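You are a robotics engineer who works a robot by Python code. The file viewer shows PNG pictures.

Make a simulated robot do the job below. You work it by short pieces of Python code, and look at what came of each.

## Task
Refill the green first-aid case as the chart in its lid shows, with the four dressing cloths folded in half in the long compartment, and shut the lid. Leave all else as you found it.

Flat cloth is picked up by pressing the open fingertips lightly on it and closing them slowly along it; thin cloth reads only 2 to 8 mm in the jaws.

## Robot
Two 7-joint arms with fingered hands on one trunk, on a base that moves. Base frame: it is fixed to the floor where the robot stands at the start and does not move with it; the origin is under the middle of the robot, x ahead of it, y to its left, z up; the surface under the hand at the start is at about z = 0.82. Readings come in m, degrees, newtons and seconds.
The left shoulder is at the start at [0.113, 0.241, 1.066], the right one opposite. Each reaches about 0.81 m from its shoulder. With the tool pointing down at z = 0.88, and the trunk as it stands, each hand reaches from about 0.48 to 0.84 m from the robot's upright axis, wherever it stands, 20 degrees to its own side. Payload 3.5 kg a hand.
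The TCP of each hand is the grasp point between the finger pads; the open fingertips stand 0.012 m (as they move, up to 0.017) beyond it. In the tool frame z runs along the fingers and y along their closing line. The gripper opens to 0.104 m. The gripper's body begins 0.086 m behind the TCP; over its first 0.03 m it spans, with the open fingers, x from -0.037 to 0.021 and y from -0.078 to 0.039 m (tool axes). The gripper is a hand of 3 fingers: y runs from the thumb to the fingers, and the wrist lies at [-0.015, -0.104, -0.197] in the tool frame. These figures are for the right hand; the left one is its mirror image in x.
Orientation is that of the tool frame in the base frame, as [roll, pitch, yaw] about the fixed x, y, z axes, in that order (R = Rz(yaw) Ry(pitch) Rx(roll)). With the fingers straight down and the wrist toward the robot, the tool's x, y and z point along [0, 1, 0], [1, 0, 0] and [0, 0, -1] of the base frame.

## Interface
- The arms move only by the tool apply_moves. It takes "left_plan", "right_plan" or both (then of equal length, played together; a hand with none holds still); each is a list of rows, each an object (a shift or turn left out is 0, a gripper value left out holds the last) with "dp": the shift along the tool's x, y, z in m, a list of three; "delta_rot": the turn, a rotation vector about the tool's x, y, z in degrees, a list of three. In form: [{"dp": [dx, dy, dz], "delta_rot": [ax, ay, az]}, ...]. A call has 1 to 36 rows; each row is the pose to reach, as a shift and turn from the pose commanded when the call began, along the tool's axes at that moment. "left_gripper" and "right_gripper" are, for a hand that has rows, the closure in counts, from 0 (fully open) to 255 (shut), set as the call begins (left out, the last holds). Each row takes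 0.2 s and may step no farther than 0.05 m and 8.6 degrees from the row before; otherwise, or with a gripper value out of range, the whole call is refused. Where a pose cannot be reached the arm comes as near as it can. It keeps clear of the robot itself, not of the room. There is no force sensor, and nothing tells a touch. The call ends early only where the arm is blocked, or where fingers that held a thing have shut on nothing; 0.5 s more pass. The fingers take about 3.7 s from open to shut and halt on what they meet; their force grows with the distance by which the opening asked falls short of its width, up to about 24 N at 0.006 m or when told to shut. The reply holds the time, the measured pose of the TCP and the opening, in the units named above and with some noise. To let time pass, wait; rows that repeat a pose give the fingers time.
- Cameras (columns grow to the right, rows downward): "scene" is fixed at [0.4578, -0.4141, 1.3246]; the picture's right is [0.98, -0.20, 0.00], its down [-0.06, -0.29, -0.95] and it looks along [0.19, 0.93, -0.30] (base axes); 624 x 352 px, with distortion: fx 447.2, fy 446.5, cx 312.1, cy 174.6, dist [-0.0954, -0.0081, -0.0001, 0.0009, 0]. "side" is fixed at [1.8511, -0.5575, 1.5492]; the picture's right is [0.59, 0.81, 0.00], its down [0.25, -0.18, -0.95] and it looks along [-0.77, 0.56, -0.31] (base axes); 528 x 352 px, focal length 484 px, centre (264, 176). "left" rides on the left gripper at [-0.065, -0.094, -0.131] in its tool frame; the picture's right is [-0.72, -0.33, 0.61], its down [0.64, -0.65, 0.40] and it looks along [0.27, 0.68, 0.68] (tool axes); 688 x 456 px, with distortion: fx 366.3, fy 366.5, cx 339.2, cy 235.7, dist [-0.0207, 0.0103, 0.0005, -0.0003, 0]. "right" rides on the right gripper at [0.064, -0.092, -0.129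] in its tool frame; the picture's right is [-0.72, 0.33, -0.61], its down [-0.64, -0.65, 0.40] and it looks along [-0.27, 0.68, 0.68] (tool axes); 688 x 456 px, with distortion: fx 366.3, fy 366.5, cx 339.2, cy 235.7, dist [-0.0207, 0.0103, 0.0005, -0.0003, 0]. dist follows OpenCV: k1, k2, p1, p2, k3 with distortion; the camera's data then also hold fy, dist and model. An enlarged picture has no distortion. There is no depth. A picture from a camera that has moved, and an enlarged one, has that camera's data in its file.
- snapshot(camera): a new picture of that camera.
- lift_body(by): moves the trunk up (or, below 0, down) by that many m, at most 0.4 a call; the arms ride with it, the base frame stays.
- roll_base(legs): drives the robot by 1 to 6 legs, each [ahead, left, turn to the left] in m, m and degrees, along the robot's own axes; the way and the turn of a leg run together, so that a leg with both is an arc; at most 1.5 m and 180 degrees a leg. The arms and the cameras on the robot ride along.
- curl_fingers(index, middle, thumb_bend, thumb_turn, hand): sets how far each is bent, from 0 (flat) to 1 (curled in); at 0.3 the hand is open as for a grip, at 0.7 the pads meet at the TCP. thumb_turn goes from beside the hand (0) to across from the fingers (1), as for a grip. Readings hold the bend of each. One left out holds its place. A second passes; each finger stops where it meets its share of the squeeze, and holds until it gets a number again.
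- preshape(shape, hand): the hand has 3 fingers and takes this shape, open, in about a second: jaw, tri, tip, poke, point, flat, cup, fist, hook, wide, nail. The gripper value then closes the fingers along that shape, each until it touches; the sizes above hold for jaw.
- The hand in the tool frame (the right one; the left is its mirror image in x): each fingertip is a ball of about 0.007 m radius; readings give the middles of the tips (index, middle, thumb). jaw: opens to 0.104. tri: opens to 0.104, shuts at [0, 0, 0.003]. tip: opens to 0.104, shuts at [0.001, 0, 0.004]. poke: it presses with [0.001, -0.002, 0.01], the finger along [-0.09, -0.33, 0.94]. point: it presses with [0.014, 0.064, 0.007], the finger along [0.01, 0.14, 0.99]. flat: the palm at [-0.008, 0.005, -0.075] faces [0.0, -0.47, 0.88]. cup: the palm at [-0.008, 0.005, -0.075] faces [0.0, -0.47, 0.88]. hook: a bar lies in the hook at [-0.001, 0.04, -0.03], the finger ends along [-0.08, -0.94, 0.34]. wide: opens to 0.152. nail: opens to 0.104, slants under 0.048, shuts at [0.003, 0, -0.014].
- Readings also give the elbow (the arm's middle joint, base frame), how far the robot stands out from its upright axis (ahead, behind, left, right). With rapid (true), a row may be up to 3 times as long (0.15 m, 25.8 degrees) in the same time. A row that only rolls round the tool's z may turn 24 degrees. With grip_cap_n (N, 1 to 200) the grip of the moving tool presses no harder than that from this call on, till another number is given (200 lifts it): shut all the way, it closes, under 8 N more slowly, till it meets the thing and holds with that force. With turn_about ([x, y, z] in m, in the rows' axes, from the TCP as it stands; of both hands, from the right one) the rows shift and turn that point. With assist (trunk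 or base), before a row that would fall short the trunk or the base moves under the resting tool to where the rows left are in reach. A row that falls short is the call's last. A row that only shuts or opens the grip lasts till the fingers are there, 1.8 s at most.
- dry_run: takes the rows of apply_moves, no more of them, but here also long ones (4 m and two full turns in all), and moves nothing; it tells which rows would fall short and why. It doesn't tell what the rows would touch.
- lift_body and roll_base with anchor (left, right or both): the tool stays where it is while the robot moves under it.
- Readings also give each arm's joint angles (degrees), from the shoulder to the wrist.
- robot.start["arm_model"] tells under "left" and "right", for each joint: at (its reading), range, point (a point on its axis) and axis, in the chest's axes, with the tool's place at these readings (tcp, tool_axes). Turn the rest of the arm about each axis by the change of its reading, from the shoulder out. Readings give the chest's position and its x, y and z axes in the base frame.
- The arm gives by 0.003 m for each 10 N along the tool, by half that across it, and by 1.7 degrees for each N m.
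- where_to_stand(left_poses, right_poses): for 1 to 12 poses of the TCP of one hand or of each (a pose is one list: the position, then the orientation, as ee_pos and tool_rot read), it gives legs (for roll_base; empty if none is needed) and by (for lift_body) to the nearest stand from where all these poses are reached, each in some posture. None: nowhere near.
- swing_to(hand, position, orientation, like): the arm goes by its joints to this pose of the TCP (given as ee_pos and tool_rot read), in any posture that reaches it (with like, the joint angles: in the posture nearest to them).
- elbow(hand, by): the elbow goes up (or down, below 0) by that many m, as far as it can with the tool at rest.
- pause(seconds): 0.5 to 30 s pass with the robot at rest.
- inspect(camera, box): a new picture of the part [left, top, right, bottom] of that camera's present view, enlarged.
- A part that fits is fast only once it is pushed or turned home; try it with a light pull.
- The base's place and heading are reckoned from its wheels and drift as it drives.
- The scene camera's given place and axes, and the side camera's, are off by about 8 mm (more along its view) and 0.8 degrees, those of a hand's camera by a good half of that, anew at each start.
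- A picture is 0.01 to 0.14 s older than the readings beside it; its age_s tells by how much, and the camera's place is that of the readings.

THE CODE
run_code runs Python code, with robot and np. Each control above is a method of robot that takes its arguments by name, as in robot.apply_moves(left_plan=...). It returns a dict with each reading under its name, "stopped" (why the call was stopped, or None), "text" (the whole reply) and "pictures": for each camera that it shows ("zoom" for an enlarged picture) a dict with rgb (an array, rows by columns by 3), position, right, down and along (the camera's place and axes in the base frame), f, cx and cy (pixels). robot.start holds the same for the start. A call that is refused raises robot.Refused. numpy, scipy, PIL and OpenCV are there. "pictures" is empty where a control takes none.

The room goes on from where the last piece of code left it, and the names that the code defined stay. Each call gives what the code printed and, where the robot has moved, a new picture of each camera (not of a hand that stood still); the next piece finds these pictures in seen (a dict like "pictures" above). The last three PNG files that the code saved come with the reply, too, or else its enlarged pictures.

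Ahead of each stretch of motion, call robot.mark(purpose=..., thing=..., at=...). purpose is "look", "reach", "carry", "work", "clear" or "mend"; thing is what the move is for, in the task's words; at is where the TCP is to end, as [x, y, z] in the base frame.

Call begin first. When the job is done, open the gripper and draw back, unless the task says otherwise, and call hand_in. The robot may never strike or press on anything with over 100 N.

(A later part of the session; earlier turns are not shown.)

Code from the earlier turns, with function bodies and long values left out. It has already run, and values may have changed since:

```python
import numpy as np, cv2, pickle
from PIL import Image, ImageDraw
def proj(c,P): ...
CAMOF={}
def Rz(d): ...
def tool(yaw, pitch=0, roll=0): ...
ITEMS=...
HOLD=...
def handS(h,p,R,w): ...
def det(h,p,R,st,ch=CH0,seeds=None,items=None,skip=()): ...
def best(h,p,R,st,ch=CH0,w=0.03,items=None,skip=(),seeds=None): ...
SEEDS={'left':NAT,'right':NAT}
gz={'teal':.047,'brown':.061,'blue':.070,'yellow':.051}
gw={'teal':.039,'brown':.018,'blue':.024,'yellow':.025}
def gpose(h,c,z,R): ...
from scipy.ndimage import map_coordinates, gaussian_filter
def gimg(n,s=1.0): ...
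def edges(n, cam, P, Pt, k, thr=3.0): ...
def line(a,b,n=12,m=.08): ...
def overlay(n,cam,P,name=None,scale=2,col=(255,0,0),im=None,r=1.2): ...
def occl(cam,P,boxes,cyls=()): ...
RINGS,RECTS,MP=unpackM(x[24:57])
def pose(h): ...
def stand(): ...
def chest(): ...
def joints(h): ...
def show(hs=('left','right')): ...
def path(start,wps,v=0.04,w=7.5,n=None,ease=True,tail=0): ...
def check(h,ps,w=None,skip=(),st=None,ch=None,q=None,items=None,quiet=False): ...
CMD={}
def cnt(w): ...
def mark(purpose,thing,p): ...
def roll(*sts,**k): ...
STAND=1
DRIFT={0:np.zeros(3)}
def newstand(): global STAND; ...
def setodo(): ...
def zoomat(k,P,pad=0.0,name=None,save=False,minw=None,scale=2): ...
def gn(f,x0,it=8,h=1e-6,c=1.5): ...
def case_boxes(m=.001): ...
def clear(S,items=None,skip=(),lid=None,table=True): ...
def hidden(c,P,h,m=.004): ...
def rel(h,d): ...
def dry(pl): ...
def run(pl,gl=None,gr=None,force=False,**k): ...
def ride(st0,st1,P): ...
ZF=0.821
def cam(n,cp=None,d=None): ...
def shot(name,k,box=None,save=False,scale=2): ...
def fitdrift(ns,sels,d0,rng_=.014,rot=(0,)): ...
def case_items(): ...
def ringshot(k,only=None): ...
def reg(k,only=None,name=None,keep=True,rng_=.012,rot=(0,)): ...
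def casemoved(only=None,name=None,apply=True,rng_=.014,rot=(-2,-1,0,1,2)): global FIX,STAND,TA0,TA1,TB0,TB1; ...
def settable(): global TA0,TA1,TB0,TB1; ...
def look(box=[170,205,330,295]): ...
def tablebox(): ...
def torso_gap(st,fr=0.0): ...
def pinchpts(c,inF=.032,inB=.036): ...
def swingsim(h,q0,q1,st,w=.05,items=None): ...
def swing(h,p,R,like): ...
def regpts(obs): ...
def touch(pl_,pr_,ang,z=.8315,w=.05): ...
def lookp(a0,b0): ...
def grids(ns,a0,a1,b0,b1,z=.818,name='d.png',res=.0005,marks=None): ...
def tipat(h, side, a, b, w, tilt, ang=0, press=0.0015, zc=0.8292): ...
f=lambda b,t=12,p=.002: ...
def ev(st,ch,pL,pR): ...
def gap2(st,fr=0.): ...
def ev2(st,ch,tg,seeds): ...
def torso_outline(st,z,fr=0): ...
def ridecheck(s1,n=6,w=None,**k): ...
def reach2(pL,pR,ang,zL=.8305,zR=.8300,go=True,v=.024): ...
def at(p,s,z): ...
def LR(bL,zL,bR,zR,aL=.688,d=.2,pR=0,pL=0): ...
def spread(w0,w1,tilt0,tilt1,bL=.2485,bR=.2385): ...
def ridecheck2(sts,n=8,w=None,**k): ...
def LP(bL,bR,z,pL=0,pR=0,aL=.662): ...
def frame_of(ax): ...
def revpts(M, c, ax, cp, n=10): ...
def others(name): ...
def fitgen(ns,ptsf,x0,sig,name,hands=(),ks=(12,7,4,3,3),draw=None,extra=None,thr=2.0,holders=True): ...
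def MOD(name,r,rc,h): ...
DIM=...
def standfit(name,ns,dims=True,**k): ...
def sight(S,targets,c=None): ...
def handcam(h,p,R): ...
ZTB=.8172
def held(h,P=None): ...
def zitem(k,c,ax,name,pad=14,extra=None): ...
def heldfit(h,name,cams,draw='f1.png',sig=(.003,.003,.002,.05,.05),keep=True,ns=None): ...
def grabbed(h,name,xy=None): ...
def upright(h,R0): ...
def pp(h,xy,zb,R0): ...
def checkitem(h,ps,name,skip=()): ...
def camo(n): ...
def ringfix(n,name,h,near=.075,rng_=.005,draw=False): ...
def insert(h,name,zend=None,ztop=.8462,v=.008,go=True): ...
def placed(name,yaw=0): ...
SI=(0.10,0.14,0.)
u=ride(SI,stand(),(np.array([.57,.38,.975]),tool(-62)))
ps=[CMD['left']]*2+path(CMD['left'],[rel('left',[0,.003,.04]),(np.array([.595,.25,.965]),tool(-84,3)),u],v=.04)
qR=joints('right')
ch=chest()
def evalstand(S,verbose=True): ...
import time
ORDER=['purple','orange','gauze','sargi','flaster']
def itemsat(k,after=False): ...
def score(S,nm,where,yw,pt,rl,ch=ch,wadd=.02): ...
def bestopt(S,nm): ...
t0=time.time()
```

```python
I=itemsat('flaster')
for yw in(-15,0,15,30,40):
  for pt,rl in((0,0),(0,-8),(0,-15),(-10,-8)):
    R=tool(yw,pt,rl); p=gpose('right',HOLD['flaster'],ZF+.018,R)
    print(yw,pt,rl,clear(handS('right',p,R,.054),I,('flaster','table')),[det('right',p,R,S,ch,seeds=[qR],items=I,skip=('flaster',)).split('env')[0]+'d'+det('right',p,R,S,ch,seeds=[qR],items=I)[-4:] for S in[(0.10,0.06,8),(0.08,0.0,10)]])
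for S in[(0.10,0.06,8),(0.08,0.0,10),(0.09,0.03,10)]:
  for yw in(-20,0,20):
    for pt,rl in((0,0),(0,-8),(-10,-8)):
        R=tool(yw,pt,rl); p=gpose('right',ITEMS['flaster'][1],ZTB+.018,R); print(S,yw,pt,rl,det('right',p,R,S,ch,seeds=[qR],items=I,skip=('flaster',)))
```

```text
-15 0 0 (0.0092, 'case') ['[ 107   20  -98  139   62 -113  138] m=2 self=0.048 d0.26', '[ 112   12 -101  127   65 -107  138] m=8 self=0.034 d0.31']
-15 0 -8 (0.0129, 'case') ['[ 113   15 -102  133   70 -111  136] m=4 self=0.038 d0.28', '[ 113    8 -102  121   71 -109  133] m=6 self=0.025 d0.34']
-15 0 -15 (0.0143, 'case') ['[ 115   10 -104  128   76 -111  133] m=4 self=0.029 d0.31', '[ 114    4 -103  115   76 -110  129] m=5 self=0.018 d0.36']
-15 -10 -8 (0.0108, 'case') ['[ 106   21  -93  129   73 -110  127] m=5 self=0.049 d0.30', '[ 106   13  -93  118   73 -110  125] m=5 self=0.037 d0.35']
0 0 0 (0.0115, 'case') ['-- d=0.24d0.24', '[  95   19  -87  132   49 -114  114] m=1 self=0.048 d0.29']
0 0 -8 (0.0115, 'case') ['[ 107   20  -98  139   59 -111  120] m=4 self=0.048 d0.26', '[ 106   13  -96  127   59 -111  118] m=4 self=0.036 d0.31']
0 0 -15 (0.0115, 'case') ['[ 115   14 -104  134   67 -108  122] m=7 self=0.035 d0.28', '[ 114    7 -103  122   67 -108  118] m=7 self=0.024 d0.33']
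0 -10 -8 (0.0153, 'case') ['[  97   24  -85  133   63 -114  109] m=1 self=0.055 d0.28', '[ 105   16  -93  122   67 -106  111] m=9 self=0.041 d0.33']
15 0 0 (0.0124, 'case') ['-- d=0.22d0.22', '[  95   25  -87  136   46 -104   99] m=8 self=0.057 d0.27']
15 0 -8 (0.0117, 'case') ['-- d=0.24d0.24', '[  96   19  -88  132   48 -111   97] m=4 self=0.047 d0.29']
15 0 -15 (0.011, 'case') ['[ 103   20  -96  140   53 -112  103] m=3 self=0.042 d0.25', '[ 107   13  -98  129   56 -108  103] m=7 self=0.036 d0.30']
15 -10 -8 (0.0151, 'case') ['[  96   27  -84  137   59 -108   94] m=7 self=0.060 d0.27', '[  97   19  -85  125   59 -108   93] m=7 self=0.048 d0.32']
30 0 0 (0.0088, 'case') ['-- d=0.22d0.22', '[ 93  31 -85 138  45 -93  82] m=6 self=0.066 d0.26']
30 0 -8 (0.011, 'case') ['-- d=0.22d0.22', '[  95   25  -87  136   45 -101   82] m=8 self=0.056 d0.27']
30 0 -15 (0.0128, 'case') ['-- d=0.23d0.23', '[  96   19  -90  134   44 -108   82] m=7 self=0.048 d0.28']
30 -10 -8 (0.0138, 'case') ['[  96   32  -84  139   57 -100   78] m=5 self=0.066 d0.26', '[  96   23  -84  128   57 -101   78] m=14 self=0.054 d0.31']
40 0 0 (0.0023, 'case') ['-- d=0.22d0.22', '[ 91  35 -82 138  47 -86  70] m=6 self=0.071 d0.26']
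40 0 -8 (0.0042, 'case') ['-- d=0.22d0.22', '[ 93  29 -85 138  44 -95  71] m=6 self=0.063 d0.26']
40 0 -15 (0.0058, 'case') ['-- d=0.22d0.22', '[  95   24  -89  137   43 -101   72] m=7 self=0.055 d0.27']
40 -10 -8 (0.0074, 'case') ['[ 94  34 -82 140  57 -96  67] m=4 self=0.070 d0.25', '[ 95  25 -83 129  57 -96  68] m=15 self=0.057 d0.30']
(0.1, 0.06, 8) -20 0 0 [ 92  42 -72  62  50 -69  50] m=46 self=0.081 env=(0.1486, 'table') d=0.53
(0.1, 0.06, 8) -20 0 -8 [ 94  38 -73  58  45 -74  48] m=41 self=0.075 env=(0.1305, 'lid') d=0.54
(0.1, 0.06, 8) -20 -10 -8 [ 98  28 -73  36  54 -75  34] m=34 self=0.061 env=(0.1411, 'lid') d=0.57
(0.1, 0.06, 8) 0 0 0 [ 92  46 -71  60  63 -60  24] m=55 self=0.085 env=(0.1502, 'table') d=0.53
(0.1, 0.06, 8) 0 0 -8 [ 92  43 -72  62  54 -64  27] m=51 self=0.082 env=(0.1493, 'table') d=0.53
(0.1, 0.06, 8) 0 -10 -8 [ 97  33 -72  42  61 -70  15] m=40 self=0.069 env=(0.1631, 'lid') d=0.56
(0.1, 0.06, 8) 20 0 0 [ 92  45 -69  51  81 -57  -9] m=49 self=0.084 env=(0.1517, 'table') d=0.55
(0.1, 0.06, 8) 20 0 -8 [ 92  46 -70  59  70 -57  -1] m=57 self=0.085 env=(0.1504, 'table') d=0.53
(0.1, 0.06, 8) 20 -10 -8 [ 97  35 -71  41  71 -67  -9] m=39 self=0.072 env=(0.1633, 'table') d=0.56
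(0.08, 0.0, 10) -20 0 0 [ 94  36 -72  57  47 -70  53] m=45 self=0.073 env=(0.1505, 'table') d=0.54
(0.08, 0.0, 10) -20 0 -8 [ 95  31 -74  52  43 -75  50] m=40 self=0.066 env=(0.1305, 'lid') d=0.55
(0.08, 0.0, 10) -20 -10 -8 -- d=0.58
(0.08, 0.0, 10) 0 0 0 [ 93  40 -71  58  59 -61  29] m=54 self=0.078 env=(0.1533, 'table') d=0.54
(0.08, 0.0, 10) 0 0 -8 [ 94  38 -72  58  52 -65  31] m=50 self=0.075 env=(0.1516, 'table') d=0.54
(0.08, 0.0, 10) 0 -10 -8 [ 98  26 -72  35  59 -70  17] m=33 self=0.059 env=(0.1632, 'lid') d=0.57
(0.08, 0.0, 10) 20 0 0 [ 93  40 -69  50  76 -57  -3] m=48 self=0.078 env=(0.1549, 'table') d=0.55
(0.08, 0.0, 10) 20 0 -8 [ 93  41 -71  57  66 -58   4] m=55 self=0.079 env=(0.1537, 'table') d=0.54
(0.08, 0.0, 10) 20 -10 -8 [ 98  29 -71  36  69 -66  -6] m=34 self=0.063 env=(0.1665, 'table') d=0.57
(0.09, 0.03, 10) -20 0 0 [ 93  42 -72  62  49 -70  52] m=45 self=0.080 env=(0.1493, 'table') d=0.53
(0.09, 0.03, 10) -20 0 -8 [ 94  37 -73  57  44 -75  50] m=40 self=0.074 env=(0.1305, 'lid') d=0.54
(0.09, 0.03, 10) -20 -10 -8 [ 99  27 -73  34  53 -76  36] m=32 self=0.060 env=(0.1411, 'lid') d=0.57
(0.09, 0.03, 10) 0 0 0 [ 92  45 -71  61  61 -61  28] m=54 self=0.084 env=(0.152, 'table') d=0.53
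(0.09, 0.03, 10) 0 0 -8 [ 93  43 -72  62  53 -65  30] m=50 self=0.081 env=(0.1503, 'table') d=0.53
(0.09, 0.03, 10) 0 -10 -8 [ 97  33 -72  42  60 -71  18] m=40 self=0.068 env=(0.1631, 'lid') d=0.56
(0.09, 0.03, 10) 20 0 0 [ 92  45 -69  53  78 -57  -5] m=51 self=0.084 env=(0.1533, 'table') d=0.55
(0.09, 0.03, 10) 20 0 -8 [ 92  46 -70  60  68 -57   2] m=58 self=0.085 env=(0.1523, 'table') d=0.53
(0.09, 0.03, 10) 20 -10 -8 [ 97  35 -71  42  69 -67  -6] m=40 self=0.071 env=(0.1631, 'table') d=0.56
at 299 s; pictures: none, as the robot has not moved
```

```python
ORDER=['purple','orange','gauze','sargi','flaster','teal','brown','blue']
SE=(0.66,-0.54,100.)
print(gap2(SE))
SD=[qR]+SEEDS['right']
I=itemsat('flaster')
for yw in(140,150,165,180,195):
    R=tool(yw,0,0); p=gpose('right',HOLD['flaster'],ZF+.018,R); print('flaster',yw,clear(handS('right',p,R,.054),I,('flaster','table')),det('right',p,R,SE,ch,seeds=SD,items=I,skip=('flaster',)))
for nm,rls,ys in(('teal',(10,20,30),(75,90,105)),('brown',(40,50,60),(75,90,105)),('blue',(35,45,55),(75,90,105))):
    I=itemsat(nm)
    for rl in rls:
        for yw in ys:
            R=tool(yw,0,rl); p=gpose('right',ITEMS[nm][1],ZTB+gz[nm],R); print(nm,'pick',yw,rl,clear(handS('right',p,R,gw[nm]+.02),I,(nm,'table')),det('right',p,R,SE,ch,seeds=SD,items=I,skip=(nm,)))
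```

```text
(np.float64(0.055), np.float64(0.087))
flaster 140 (-0.0016, 'case') [ 74   5 -53  89  39 -84  21] m=28 self=0.025 env=(0.0257, 'lid') d=0.45
flaster 150 (0.0044, 'case') [ 75   6 -52  86  47 -81  10] m=29 self=0.027 env=(0.0141, 'lid') d=0.46
flaster 165 (0.0137, 'case') [ 77   6 -52  81  59 -78  -8] m=29 self=0.029 env=(-0.0004, 'lid') d=0.48
flaster 180 (0.015, 'case') [ 79   5 -51  72  69 -79 -28] m=28 self=0.027 env=(-0.0064, 'lid') d=0.50
flaster 195 (0.0088, 'case') [ 83   2 -52  61  78 -83 -47] m=25 self=0.022 env=(-0.013, 'lid') d=0.53
teal pick 75 10 (-0.0084, 'lid') [ 92  49 -70  74  56 -67  55] m=48 self=0.089 env=(0.0515, 'lid') d=0.50
teal pick 90 10 (0.0172, 'lid') [ 92  50 -69  70  68 -61  33] m=54 self=0.090 env=(0.0792, 'lid') d=0.51
teal pick 105 10 (0.0458, 'blue') [ 93  48 -68  61  82 -60   8] m=55 self=0.088 env=(0.1039, 'lid') d=0.53
teal pick 75 20 (0.0166, 'lid') [ 90  54 -70  76  63 -58  56] m=57 self=0.094 env=(0.0856, 'lid') d=0.49
teal pick 90 20 (0.043, 'lid') [ 91  52 -69  67  80 -55  29] m=60 self=0.093 env=(0.1145, 'lid') d=0.52
teal pick 105 20 (0.0483, 'blue') [ 92  48 -67  53  95 -59   0] m=51 self=0.087 env=(0.138, 'lid') d=0.54
teal pick 75 30 (0.0432, 'lid') [ 88  58 -71  77  72 -47  56] m=67 self=0.098 env=(0.1187, 'lid') d=0.49
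teal pick 90 30 (0.0572, 'blue') [ 89  54 -68  64  93 -49  23] m=62 self=0.095 env=(0.1486, 'lid') d=0.52
teal pick 105 30 (0.0492, 'blue') [ 92  46 -66  43 107 -61  -8] m=41 self=0.085 env=(0.1632, 'table') d=0.56
brown pick 75 40 (-0.0053, 'lid') [ 85  58 -70  98  55 -46  86] m=46 self=0.099 env=(0.0394, 'lid') d=0.42
brown pick 90 40 (-0.0113, 'lid') [ 86  57 -71  88  82 -41  52] m=56 self=0.098 env=(0.0702, 'lid') d=0.46
brown pick 105 40 (-0.0089, 'lid') [ 86  52 -67  73 105 -49  18] m=59 self=0.092 env=(0.0918, 'lid') d=0.50
brown pick 75 50 (-0.0119, 'lid') [ 81  61 -71  99  55 -34  91] m=45 self=0.102 env=(0.0677, 'lid') d=0.42
brown pick 90 50 (-0.0019, 'lid') [ 83  59 -72  86  96 -31  43] m=58 self=0.100 env=(0.0993, 'lid') d=0.46
brown pick 105 50 (-0.0083, 'lid') [ 83  52 -65  68 119 -48   9] m=45 self=0.092 env=(0.1201, 'lid') d=0.51
brown pick 75 60 (-0.003, 'lid') [ 76  63 -70  98  53 -21  97] m=46 self=0.103 env=(0.0923, 'lid') d=0.43
brown pick 90 60 (-0.0009, 'lid') [ 78  60 -70  83 117 -25  27] m=47 self=0.100 env=(0.1097, 'table') d=0.47
brown pick 105 60 (-0.0073, 'lid') [ 80  50 -64  63 133 -49   0] m=31 self=0.091 env=(0.1127, 'table') d=0.53
blue pick 75 35 (-0.0094, 'lid') [ 92  40 -68  59  70 -47  55] m=57 self=0.078 env=(0.042, 'lid') d=0.53
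blue pick 90 35 (-0.0077, 'lid') [ 94  33 -64  40  92 -51  18] m=38 self=0.070 env=(0.0724, 'lid') d=0.57
blue pick 105 35 (0.0078, 'lid') -- d=0.60
blue pick 75 45 (-0.0078, 'lid') [ 89  43 -69  60  80 -38  53] m=58 self=0.082 env=(0.0719, 'lid') d=0.53
blue pick 90 45 (0.0156, 'lid') [ 92  34 -62  36 105 -49  11] m=34 self=0.070 env=(0.1032, 'lid') d=0.57
blue pick 105 45 (0.0085, 'lid') -- d=0.62
blue pick 75 55 (0.014, 'lid') [ 86  45 -69  60  94 -28  46] m=58 self=0.085 env=(0.0984, 'lid') d=0.53
blue pick 90 55 (0.0166, 'lid') [ 90  33 -59  29 119 -50   1] m=27 self=0.069 env=(0.1114, 'lid') d=0.58
blue pick 105 55 (0.0094, 'lid') -- d=0.63
at 299 s; pictures: none, as the robot has not moved
```

```python
for S in[(0.10,0.08,5),(0.09,0.08,5),(0.08,0.08,3),(0.09,0.11,3)]:
    print(S,[bestopt(S,n) for n in ORDER[:4]],score(S,'flaster',0,0,0,0))
SI=(0.09,0.09,4.); ridecheck2([SI])
I=itemsat('flaster')
for S in[(0.0,-0.05,10),(0.0,-0.12,20),(-0.02,-0.15,20),(0.02,-0.2,30),(-0.03,0.0,5),(-0.04,-0.08,10)]:
    print(S,gap2(S),[(yw,round(float(score(S,'flaster',1,yw,0,0)),1)) for yw in(0,15,30)])
```

```text
(0.1, 0.08, 5) [(30.6, 0, 20, -34.3, 0), (27.9, 0, 10, 38.7, 0), (18.2, 0, 10, 70, 20), (26.8, 0, 10, 70, 60)] 40.66057319859817
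(0.09, 0.08, 5) [(30.7, 0, 20, -34.3, 0), (29.0, 0, 10, 38.7, 0), (19.7, 0, 10, 70, 20), (29.0, 0, 10, 70, 60)] 30.851938298969372
(0.08, 0.08, 3) [(28.3, 0, 20, -34.3, 0), (30.7, 0, 10, 38.7, 0), (23.5, 0, 10, 70, 20), (29.4, 0, 10, 70, 60)] 13.939397230500973
(0.09, 0.11, 3) [(30.6, 0, 20, -34.3, 0), (31.1, 0, 10, 38.7, 0), (19.3, -10, 0, 70, 20), (33.9, 0, 10, 70, 60)] 17.756620394120624
left (0.0968, 'case') [0.542 0.362 0.975]
right (0.0608, 'sargi') [ 0.564 -0.23   0.965]
gap 0.076
(0.0, -0.05, 10) (np.float64(0.21), np.float64(0.219)) [(0, 10.0), (15, 19.7), (30, 20.6)]
(0.0, -0.12, 20) (np.float64(0.192), np.float64(0.194)) [(0, 13.0), (15, 15.4), (30, 20.6)]
(-0.02, -0.15, 20) (np.float64(0.212), np.float64(0.206)) [(0, 16.1), (15, 18.3), (30, 20.6)]
(0.02, -0.2, 30) (np.float64(0.159), np.float64(0.157)) [(0, 8.6), (15, 10.2), (30, 19.8)]
(-0.03, 0.0, 5) (np.float64(0.25), np.float64(0.269)) [(0, 16.4), (15, 26.1), (30, 20.6)]
(-0.04, -0.08, 10) (np.float64(0.25), np.float64(0.245)) [(0, 15.5), (15, 24.6), (30, 20.6)]
at 299 s; pictures: none, as the robot has not moved
```

```python
SI=(0.09,0.085,4.5)
mark('reach','purple glove box',[.564,-.235,.965])
roll(SI); newstand(); reg('left'); show()
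BOX={'purple':[.0168,.0428,.066],'orange':[.0124,.0314,.069]}
def boxpts(D,c,R,cp,n=12):
    ha,hb,H=D; hs=np.array([ha,hb,H/2]); q=R.T@(cp-c)-[0,0,H/2]; P=[];Pt=[];tag=[]
    for ax in range(3):
        i,j=[k for k in range(3) if k!=ax]
        for si in(-1,1):
            for sj in(-1,1):
                a=np.zeros(3); a[i]=si*hs[i]; a[j]=sj*hs[j]; b=a.copy(); a[ax]=-hs[ax]; b[ax]=hs[ax]
                p,pt=line(a,b,n,.08); P.append(p); Pt.append(pt); tag+=['hsi'[int(si*q[i]>hs[i])+int(sj*q[j]>hs[j])]]*n
    return (np.vstack(P)+[0,0,H/2])@R.T+c,(np.vstack(Pt)+[0,0,H/2])@R.T+c,np.array(tag)
def boxstand(name,ns,dims=True,ks=(12,7,4,3,3),**k):
    f=lambda x,cp:boxpts(x[4:],x[:3],Rz(np.degrees(x[3])),cp)
    x,info,sd=fitgen(ns,f,np.r_[ITEMS[name][1],ZTB,np.radians(ITEMS[name][5]),BOX[name]],[.01,.01,.0003,.1]+([.002,.002,.004] if dims else [1e-5]*3),name,extra=lambda n,P,tg:tg!='h',ks=ks,**k)
    print(name,x[:3].round(4),round(np.degrees(x[3]),2),x[4:].round(4),info); return x
def corners(name):
    v=ITEMS[name]; r=np.hypot(*v[2]) if v[0]=='b' else v[2]+.003
    return np.array([[v[1][0]+i*r,v[1][1]+j*r,z] for i in(-1,1) for j in(-1,1) for z in(v[4],v[4]+v[3])])
shot('b','left',None,True); shot('c','right',None,True)
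```

```text
[[0.0294, -0.3513, 24.35]] -> [0.0898 0.0886 4.3536]
p53 left 608 hand shift mm [-3.2  4.7  0. ] deg 0.48 med px 0.15
t 301.8 stand [0.0889 0.0896 4.8312] chest [0.0957 0.0007 1.0723]
  left [0.5391 0.3676 0.9753] [-57.37  -0.     0.3 ] w 0.0391 q [106.6, 70.6, -70.6, 117.4, 108.8, -72.1, -13.6] tips [[-0.0058, 0.0269, 0.0033], [0.0108, 0.0271, 0.0036], [0.0001, -0.0281, 0.0026]]
  right [ 0.5704 -0.2244  0.9648] [38.93  2.9   0.  ] w 0.0541 q [95.5, 93.7, -62.2, 122.9, 103.1, -65.2, -3.6] tips [[0.0062, 0.0338, 0.0038], [-0.0105, 0.0346, 0.0045], [0.0009, -0.0349, 0.003]]
at 302 s; pictures: scene, right, left, side, b.png, c.png
```

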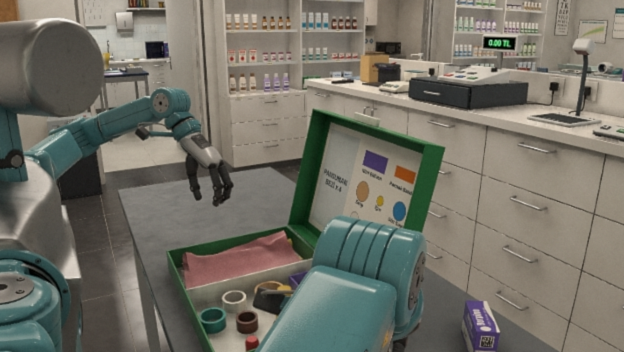

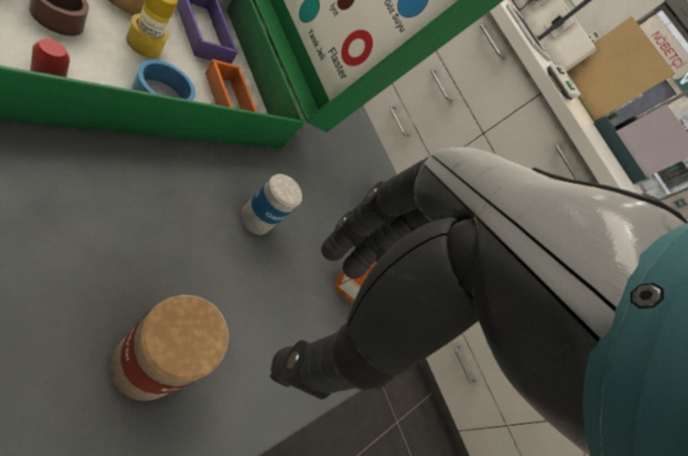

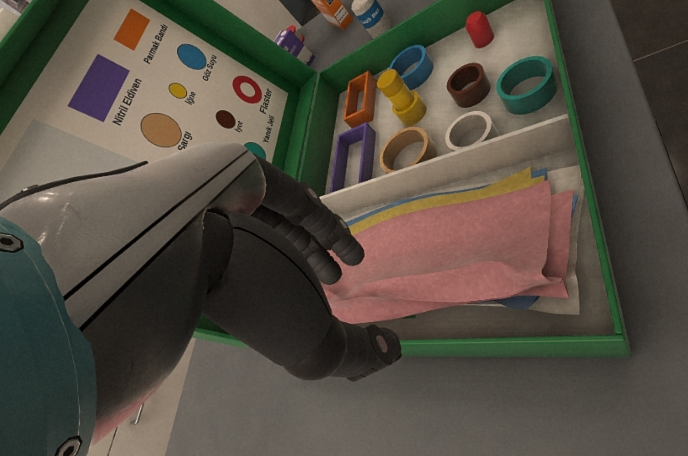

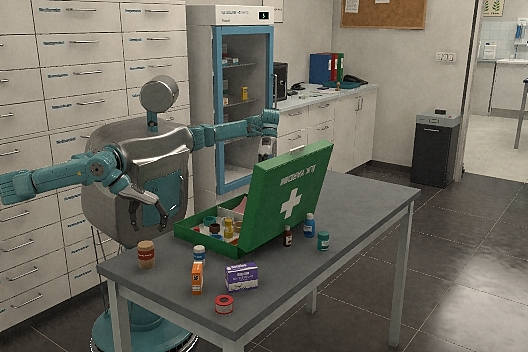

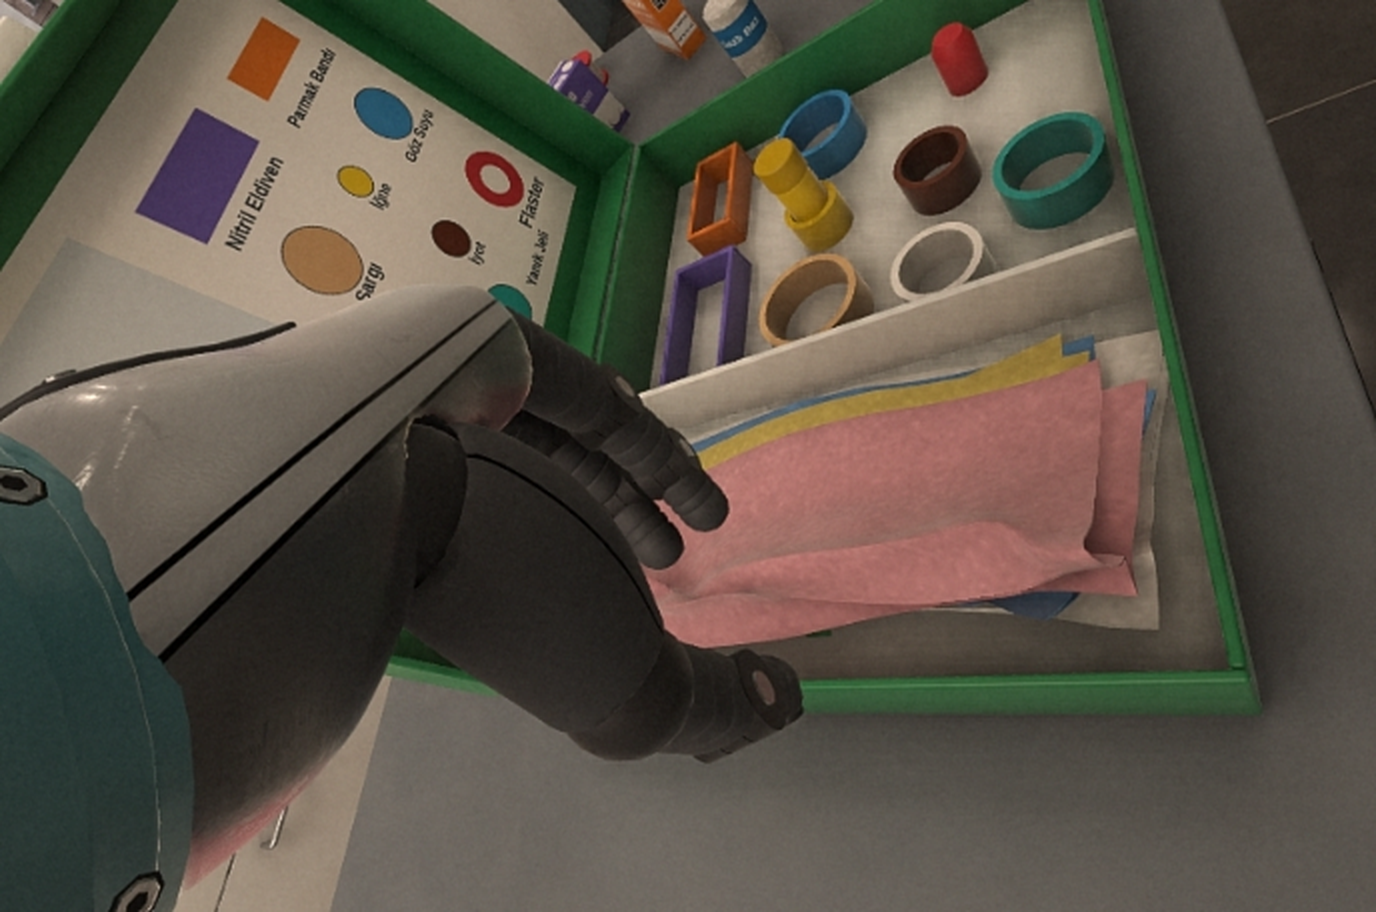

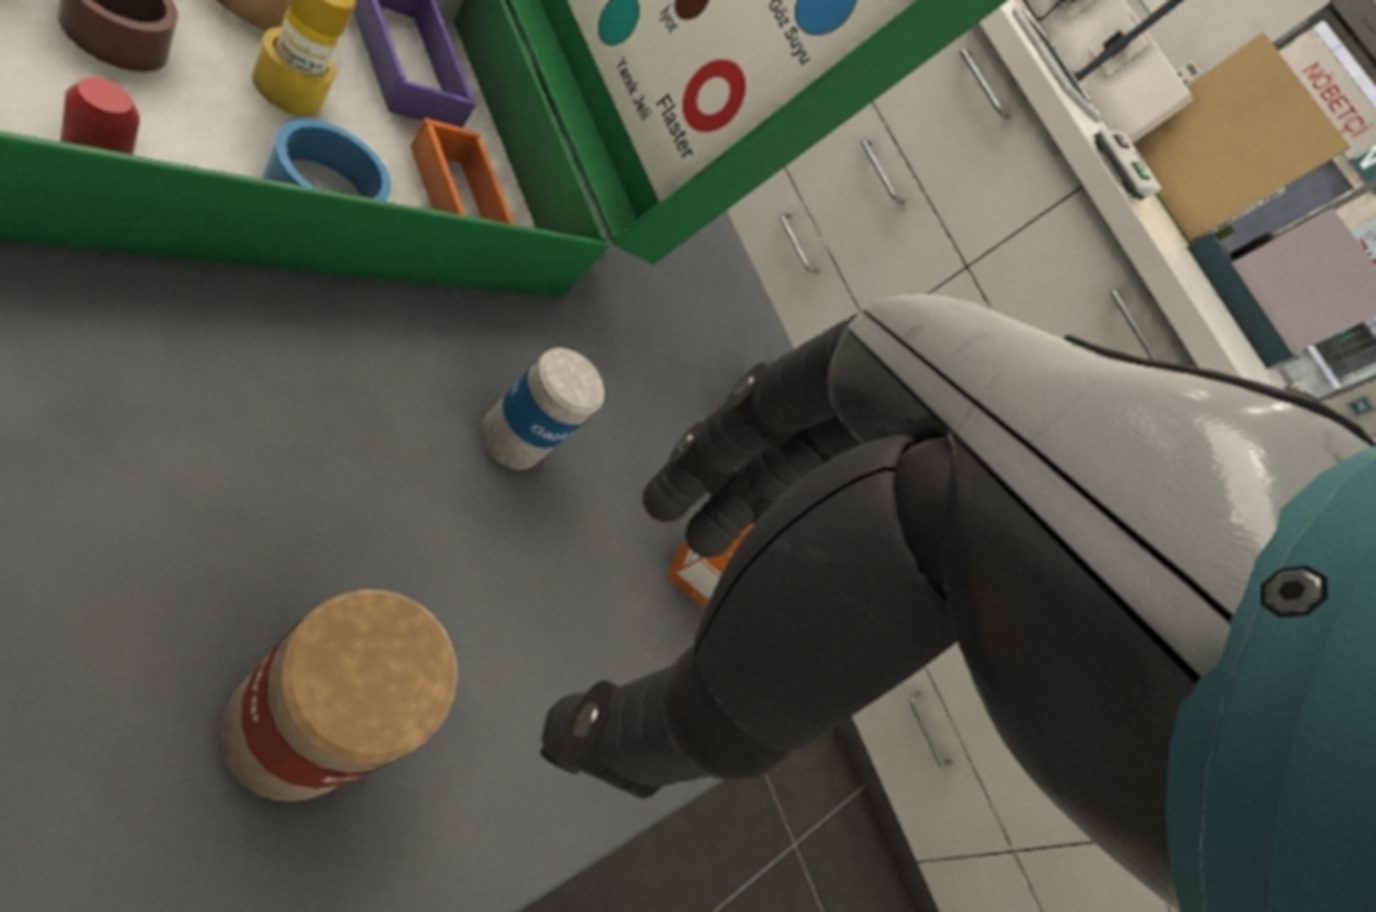

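```python
def reg2(ks=('left','right'),rng_=.006):
    L=[ringshot(k) for k in ks]; d0=DRIFT[STAND].copy(); p0=pose('right')[0]
    d,E_,m=fitdrift([l[0] for l in L],[l[1] for l in L],d0,rng_,(-.5,0,.5)); DRIFT[STAND]=d; setodo()
    print([int(e[0].sum()) for e in E_],'right hand shift mm',((pose('right')[0]-p0)*1e3).round(1),'deg',np.degrees(d-d0)[2].round(2),'med px',round(m,2))
reg2()
n1=zoomat('side',corners('purple'),3); n2=zoomat('scene',corners('purple'),3)
x=boxstand('purple',[n1,n2,'sd2'],draw='f1.png',hands=('right',))
n3=zoomat('right',corners('sargi'),3); n4=zoomat('side',corners('sargi'),3); xs=standfit('sargi',[n3,n4],draw='f2.png',hands=('right',))
n5=zoomat('right',corners('gauze'),3); n6=zoomat('side',corners('gauze'),3); xg=standfit('gauze',[n5,n6,'sc2'],draw='f3.png',hands=('right',))
```

```text
[603, 187] right hand shift mm [-0.2  0.   0. ] deg -0.03 med px 0.25
purple [ 0.8415 -0.1311  0.8254] -33.96 [0.018  0.0416 0.0575] [('p56', 101, 0.64), ('p57', 87, 0.25), ('sd2', 96, 0.4)]
sargi [ 0.5307 -0.2116  0.8196  0.0237  0.024   0.0715] [('p58', 52, 0.62), ('p59', 52, 0.64)] [0.04 0.03 0.12 0.03 2.   0.16]
gauze [ 0.6525 -0.1067  0.8181  0.0167  0.017   0.0567] [('p60', 12, 0.97), ('p61', 38, 0.46), ('sc2', 0, None)] [0.09 0.08 0.2  0.09 2.   0.27]
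at 302 s; pictures: f1.png, f2.png, f3.png
```

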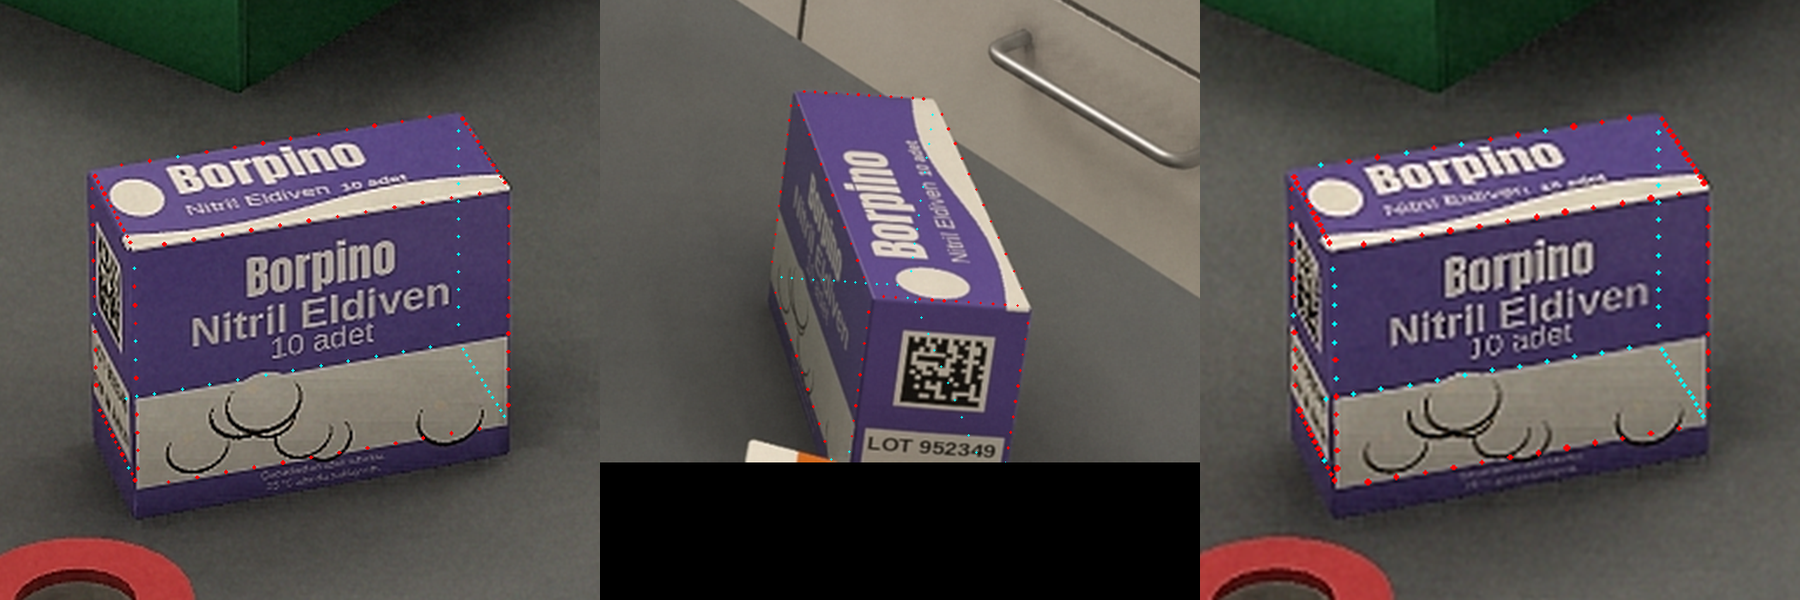

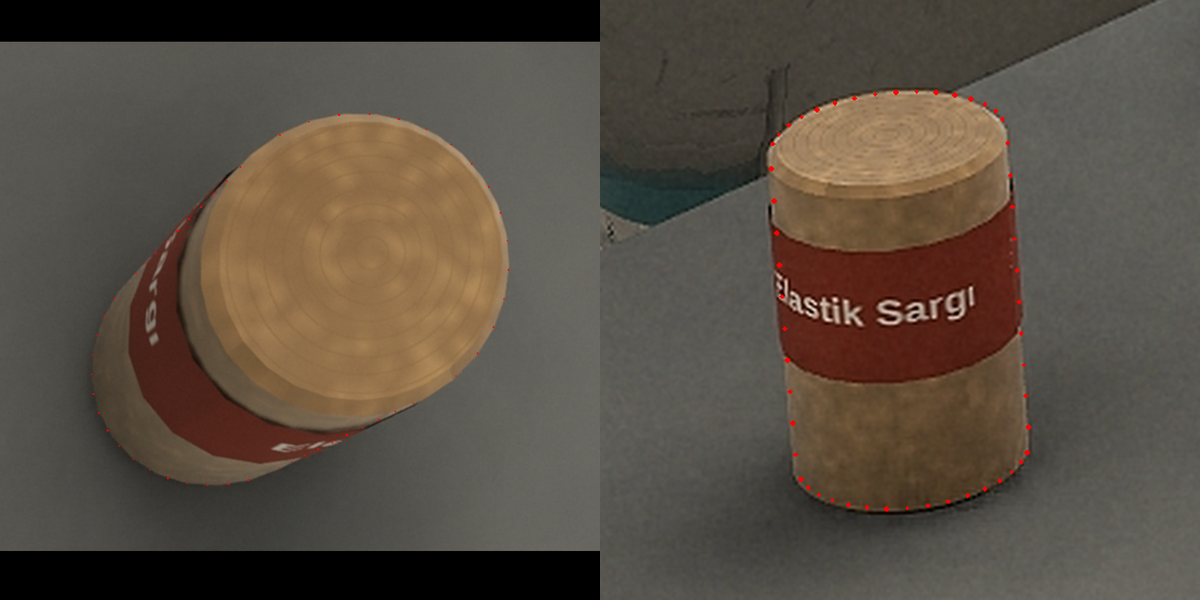

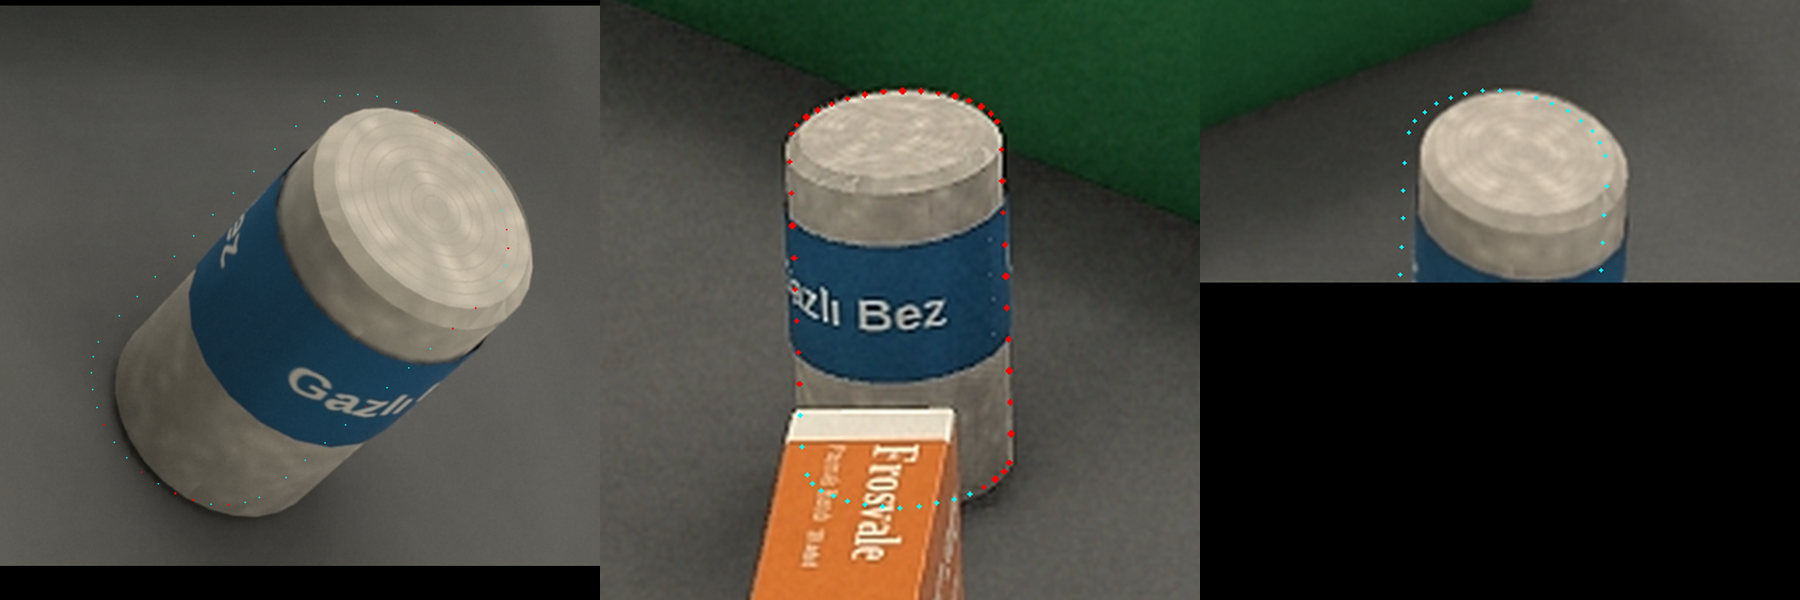

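```python
def coarse(ns,ptsf,x0,idx=(0,1),rngs=(.006,.006),steps=(.0005,.0005),name=None,hands=(),tags=None):
    import itertools
    x0=np.array(x0,float); D=[]; cy,bx=others(name); bx=case_boxes()+bx
    for n in ns:
        c=camo(n); im=gimg(n,2.0); G=np.sqrt(sum(np.gradient(im[...,i],axis=a)**2 for i in range(3) for a in(0,1))); G=np.minimum(G/max(2.,np.percentile(G,90)),1)
        P,Pt,tg=ptsf(x0,c['position']); ok=occl(c,P+[0,0,.0005],bx,cy)&(tg!='h')&(tg!='i')
        for h in hands: ok&=~hidden(c,P,h)
        D.append((c,G,ok))
    b=(-1,x0)
    for d in itertools.product(*[np.arange(-r,r+1e-9,s) for r,s in zip(rngs,steps)]):
        x=x0.copy(); x[list(idx)]+=d; s=0
        for c,G,ok in D:
            if ok.any(): s+=map_coordinates(G,proj(c,ptsf(x,c['position'])[0][ok]).T[::-1],order=1).sum()
        if s>b[0]: b=(s,x)
    return b[1]
_MOD0=MOD
def MOD(name,r,rc,h):
    if name in('sargi','gauze'): return dict(secs=[(r,.003,h*.36),(r,h*.84,h-.003)],top=(r,h-.0015),bot=(r,.0015))
    if name=='flaster': return dict(secs=[(r,.0005,.002),(r,h-.002,h-.0005)],top=(r,h),bot=(r,0))
    if name=='blue': return dict(secs=[(r,.006,.046),(rc,h-.014,h-.003)],top=(rc,h-.0005),bot=(r,.002))
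    if name=='brown': return dict(secs=[(r,.006,.038),(rc,h-.011,h-.003)],top=(rc,h-.0005),bot=(r,.0015))
    return _MOD0(name,r,rc,h)
def standfit(name,ns,dims=True,zs=2e-5,keep=True,**k):
    f=lambda x,cp:revpts(MOD(name,*x[3:]),x[:3],np.array([0,0,1.]),cp)
    x0=coarse(ns,f,np.r_[ITEMS[name][1],ZTB,DIM[name]],name=name,hands=k.get('hands',()))
    x,info,sd=fitgen(ns,f,x0,[.01,.01,zs]+([.002,.002,.004] if dims else [1e-5]*3),name,ks=(7,5,3,3),**k)
    print(name,x.round(4),info)
    if keep: ITEMS[name][1]=tuple(x[:2])
    return x
def boxstand(name,ns,dims=True,zs=2e-5,keep=True,**k):
    f=lambda x,cp:boxpts(x[4:],x[:3],Rz(np.degrees(x[3])),cp)
    x0=coarse(ns,f,np.r_[ITEMS[name][1],ZTB,np.radians(ITEMS[name][5]),BOX[name]],(0,1,3),(.005,.005,.035),(.001,.001,.0175),name=name,hands=k.get('hands',()))
    x,info,sd=fitgen(ns,f,x0,[.01,.01,zs,.1]+([.002,.002,.004] if dims else [1e-5]*3),name,extra=lambda n,P,tg:tg!='h',ks=(6,4,3,3),**k)
    print(name,x[:3].round(4),round(np.degrees(x[3]),2),x[4:].round(4),info)
    if keep: ITEMS[name][1]=tuple(x[:2]); ITEMS[name][5]=np.degrees(x[3])
    return x
ITEMS['purple'][1]=(.8405,-.131)
x=boxstand('purple',[n1,n2],draw='f1.png',hands=('right',))
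xs=standfit('sargi',[n3,n4],draw='f2.png',hands=('right',))
xg=standfit('gauze',[n5,n6,'sc2'],draw='f3.png',hands=('right',))
```

```text
purple [ 0.8413 -0.1315  0.8172] -33.79 [0.0178 0.0422 0.0656] [('p56', 100, 0.42), ('p57', 80, 0.21)]
sargi [ 0.5303 -0.2117  0.8172  0.0237  0.024   0.0757] [('p58', 67, 0.25), ('p59', 72, 0.56)]
gauze [ 0.6547 -0.1093  0.8184  0.0169  0.017   0.0562] [('p60', 67, 0.13), ('p61', 44, 0.2), ('sc2', 0, None)]
at 302 s; pictures: f1.png, f2.png, f3.png
```

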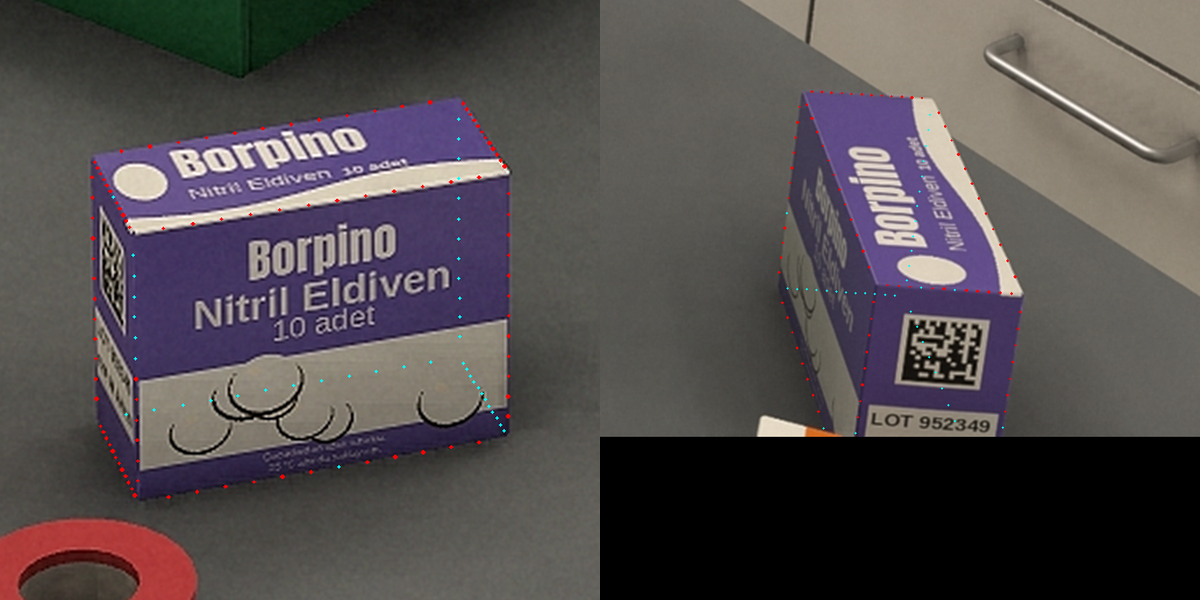

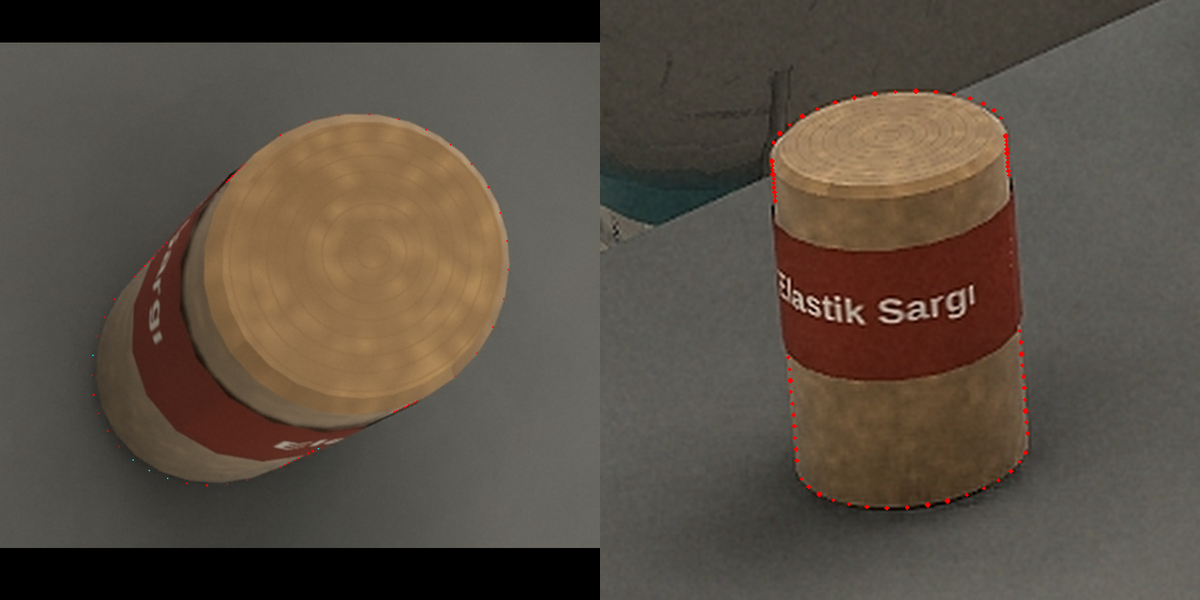

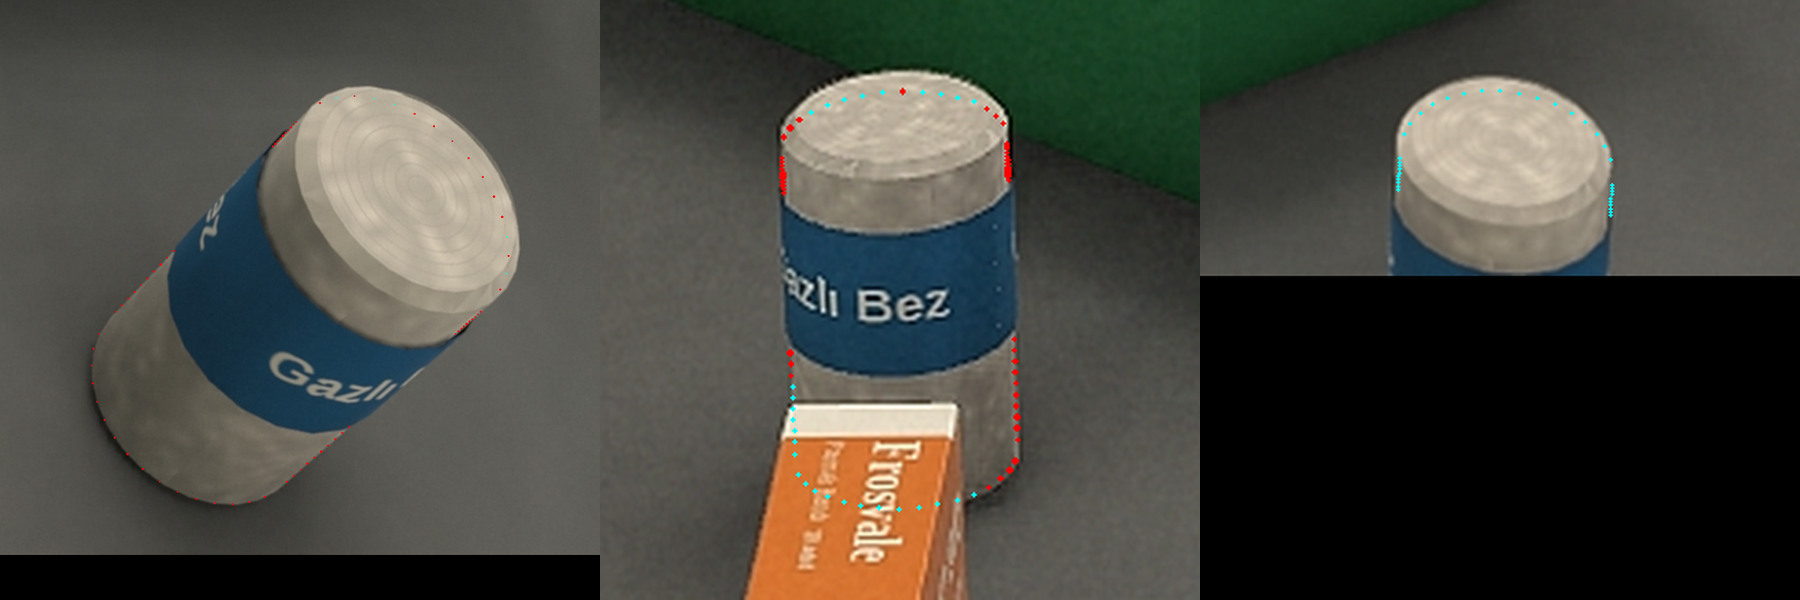

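```python
def fitgen(ns,ptsf,x0,sig,name,hands=(),ks=(12,7,4,3,3),draw=None,extra=None,thr=2.0,holders=True):
    x=np.array(x0,float); x0=x.copy(); sig=np.array(sig,float); fr=sig>5e-5; C={n:camo(n) for n in ns}; cy,bx=others(name)
    if holders: cy=cy+[((a,b),r+.0045,ZF,MP['zr']) for a,b,r in RINGS.values()]
    if holders is True: bx=bx+[(np.array([a,b,(ZF+MP['zr'])/2]),np.array([ha+.0035,hb+.0035,(MP['zr']-ZF)/2]),np.eye(3)) for a,b,ha,hb in RECTS.values()]
    bx=case_boxes()+bx
    def full(y): z=x0.copy(); z[fr]=y; return z
    for kk in ks:
        E=[]
        for n in ns:
            P,Pt,tg=ptsf(x,C[n]['position']); ok,uv,nr=edges(n,C[n],P,Pt,kk,thr); ok&=occl(C[n],P+[0,0,.0005],bx,cy)
            for h in hands: ok&=~hidden(C[n],P,h)
            if extra: ok&=extra(n,P,tg)
            E.append((ok,uv[ok],nr[ok]))
        s=gn(lambda y:np.concatenate([((proj(C[n],ptsf(full(y),C[n]['position'])[0][e[0]])-e[1])*e[2]).sum(1)/.7 for n,e in zip(ns,E) if e[0].any()]+[(y-x0[fr])/sig[fr]]),x[fr]); x=full(s.x)
    i=0; info=[]
    for n,e in zip(ns,E): m=int(e[0].sum()); info.append((CAMOF[n],m,round(float(np.median(np.abs(s.fun[i:i+m])))*.7,2) if m else None)); i+=m
    if draw:
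        ims=[]
        for n,e in zip(ns,E):
            P,_,tg=ptsf(x,C[n]['position']); im=overlay(n,C[n],P[~e[0]&(tg!='h')],scale=2,col=(0,255,255),r=1.6); im=overlay(n,C[n],P[e[0]],im=im,r=1.8)
            uv=(proj(C[n],P)+.5)*2; c_=(uv.min(0)+uv.max(0))/2; e_=(uv.max(0)-uv.min(0)).max()*.72; ims.append(im.crop([int(v) for v in(c_[0]-e_,c_[1]-e_,c_[0]+e_,c_[1]+e_)]).resize((600,600),Image.LANCZOS))
        W=Image.new('RGB',(600*min(3,len(ims)),600*((len(ims)+2)//3))); [W.paste(m,(600*(i%3),600*(i//3))) for i,m in enumerate(ims)]; W.save(draw)
    return x,info,np.sqrt(np.diag(np.linalg.inv(s.jac.T@s.jac)))
DIM['gauze']=[.0169,.0169,.060]; DIM['sargi']=[.0238,.0238,.075]; ITEMS['gauze'][3]=.06; ITEMS['sargi'][3]=.075
BOX['purple']=[.0176,.0423,.0656]
PR=np.array([[.645,0,.82],[.695,0,.845],[.645,.195,.82],[.695,.195,.845]])
h1=zoomat('left',PR,6); h2=zoomat('right',PR,6)
RF={}
for nm in RECTS:
    ns_=[h1,h2,'p49','p48']
    for n in (h1,h2): ringfix(n,'yellow',None,near=.09) if False else None
    f=lambda x,cp:boxpts(x[2:],np.r_[x[:2],ZF],np.eye(3),cp)
    a,b,ha,hb=RECTS[nm]; x0=np.array([a+.0007,b,ha+.0037,hb+.003,.0218])
    x,info,sd=fitgen(ns_,f,x0,[.003]*5,None,extra=lambda n,P,tg:tg=='s',ks=(6,4,3,3),draw=f'h_{nm}.png',holders=1); print(nm,x.round(4),info); RF[nm]=x
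```

```text
purple [0.6688 0.1447 0.0211 0.0473 0.0214] [('left', 45, 0.32), ('right', 26, 0.89), ('scene', 51, 0.62), ('right', 32, 0.78)]
orange [0.6703 0.0386 0.0165 0.0357 0.0215] [('left', 57, 0.27), ('right', 19, 0.82), ('scene', 31, 0.23), ('right', 35, 0.16)]
at 302 s; pictures: h_purple.png, h_orange.png
```

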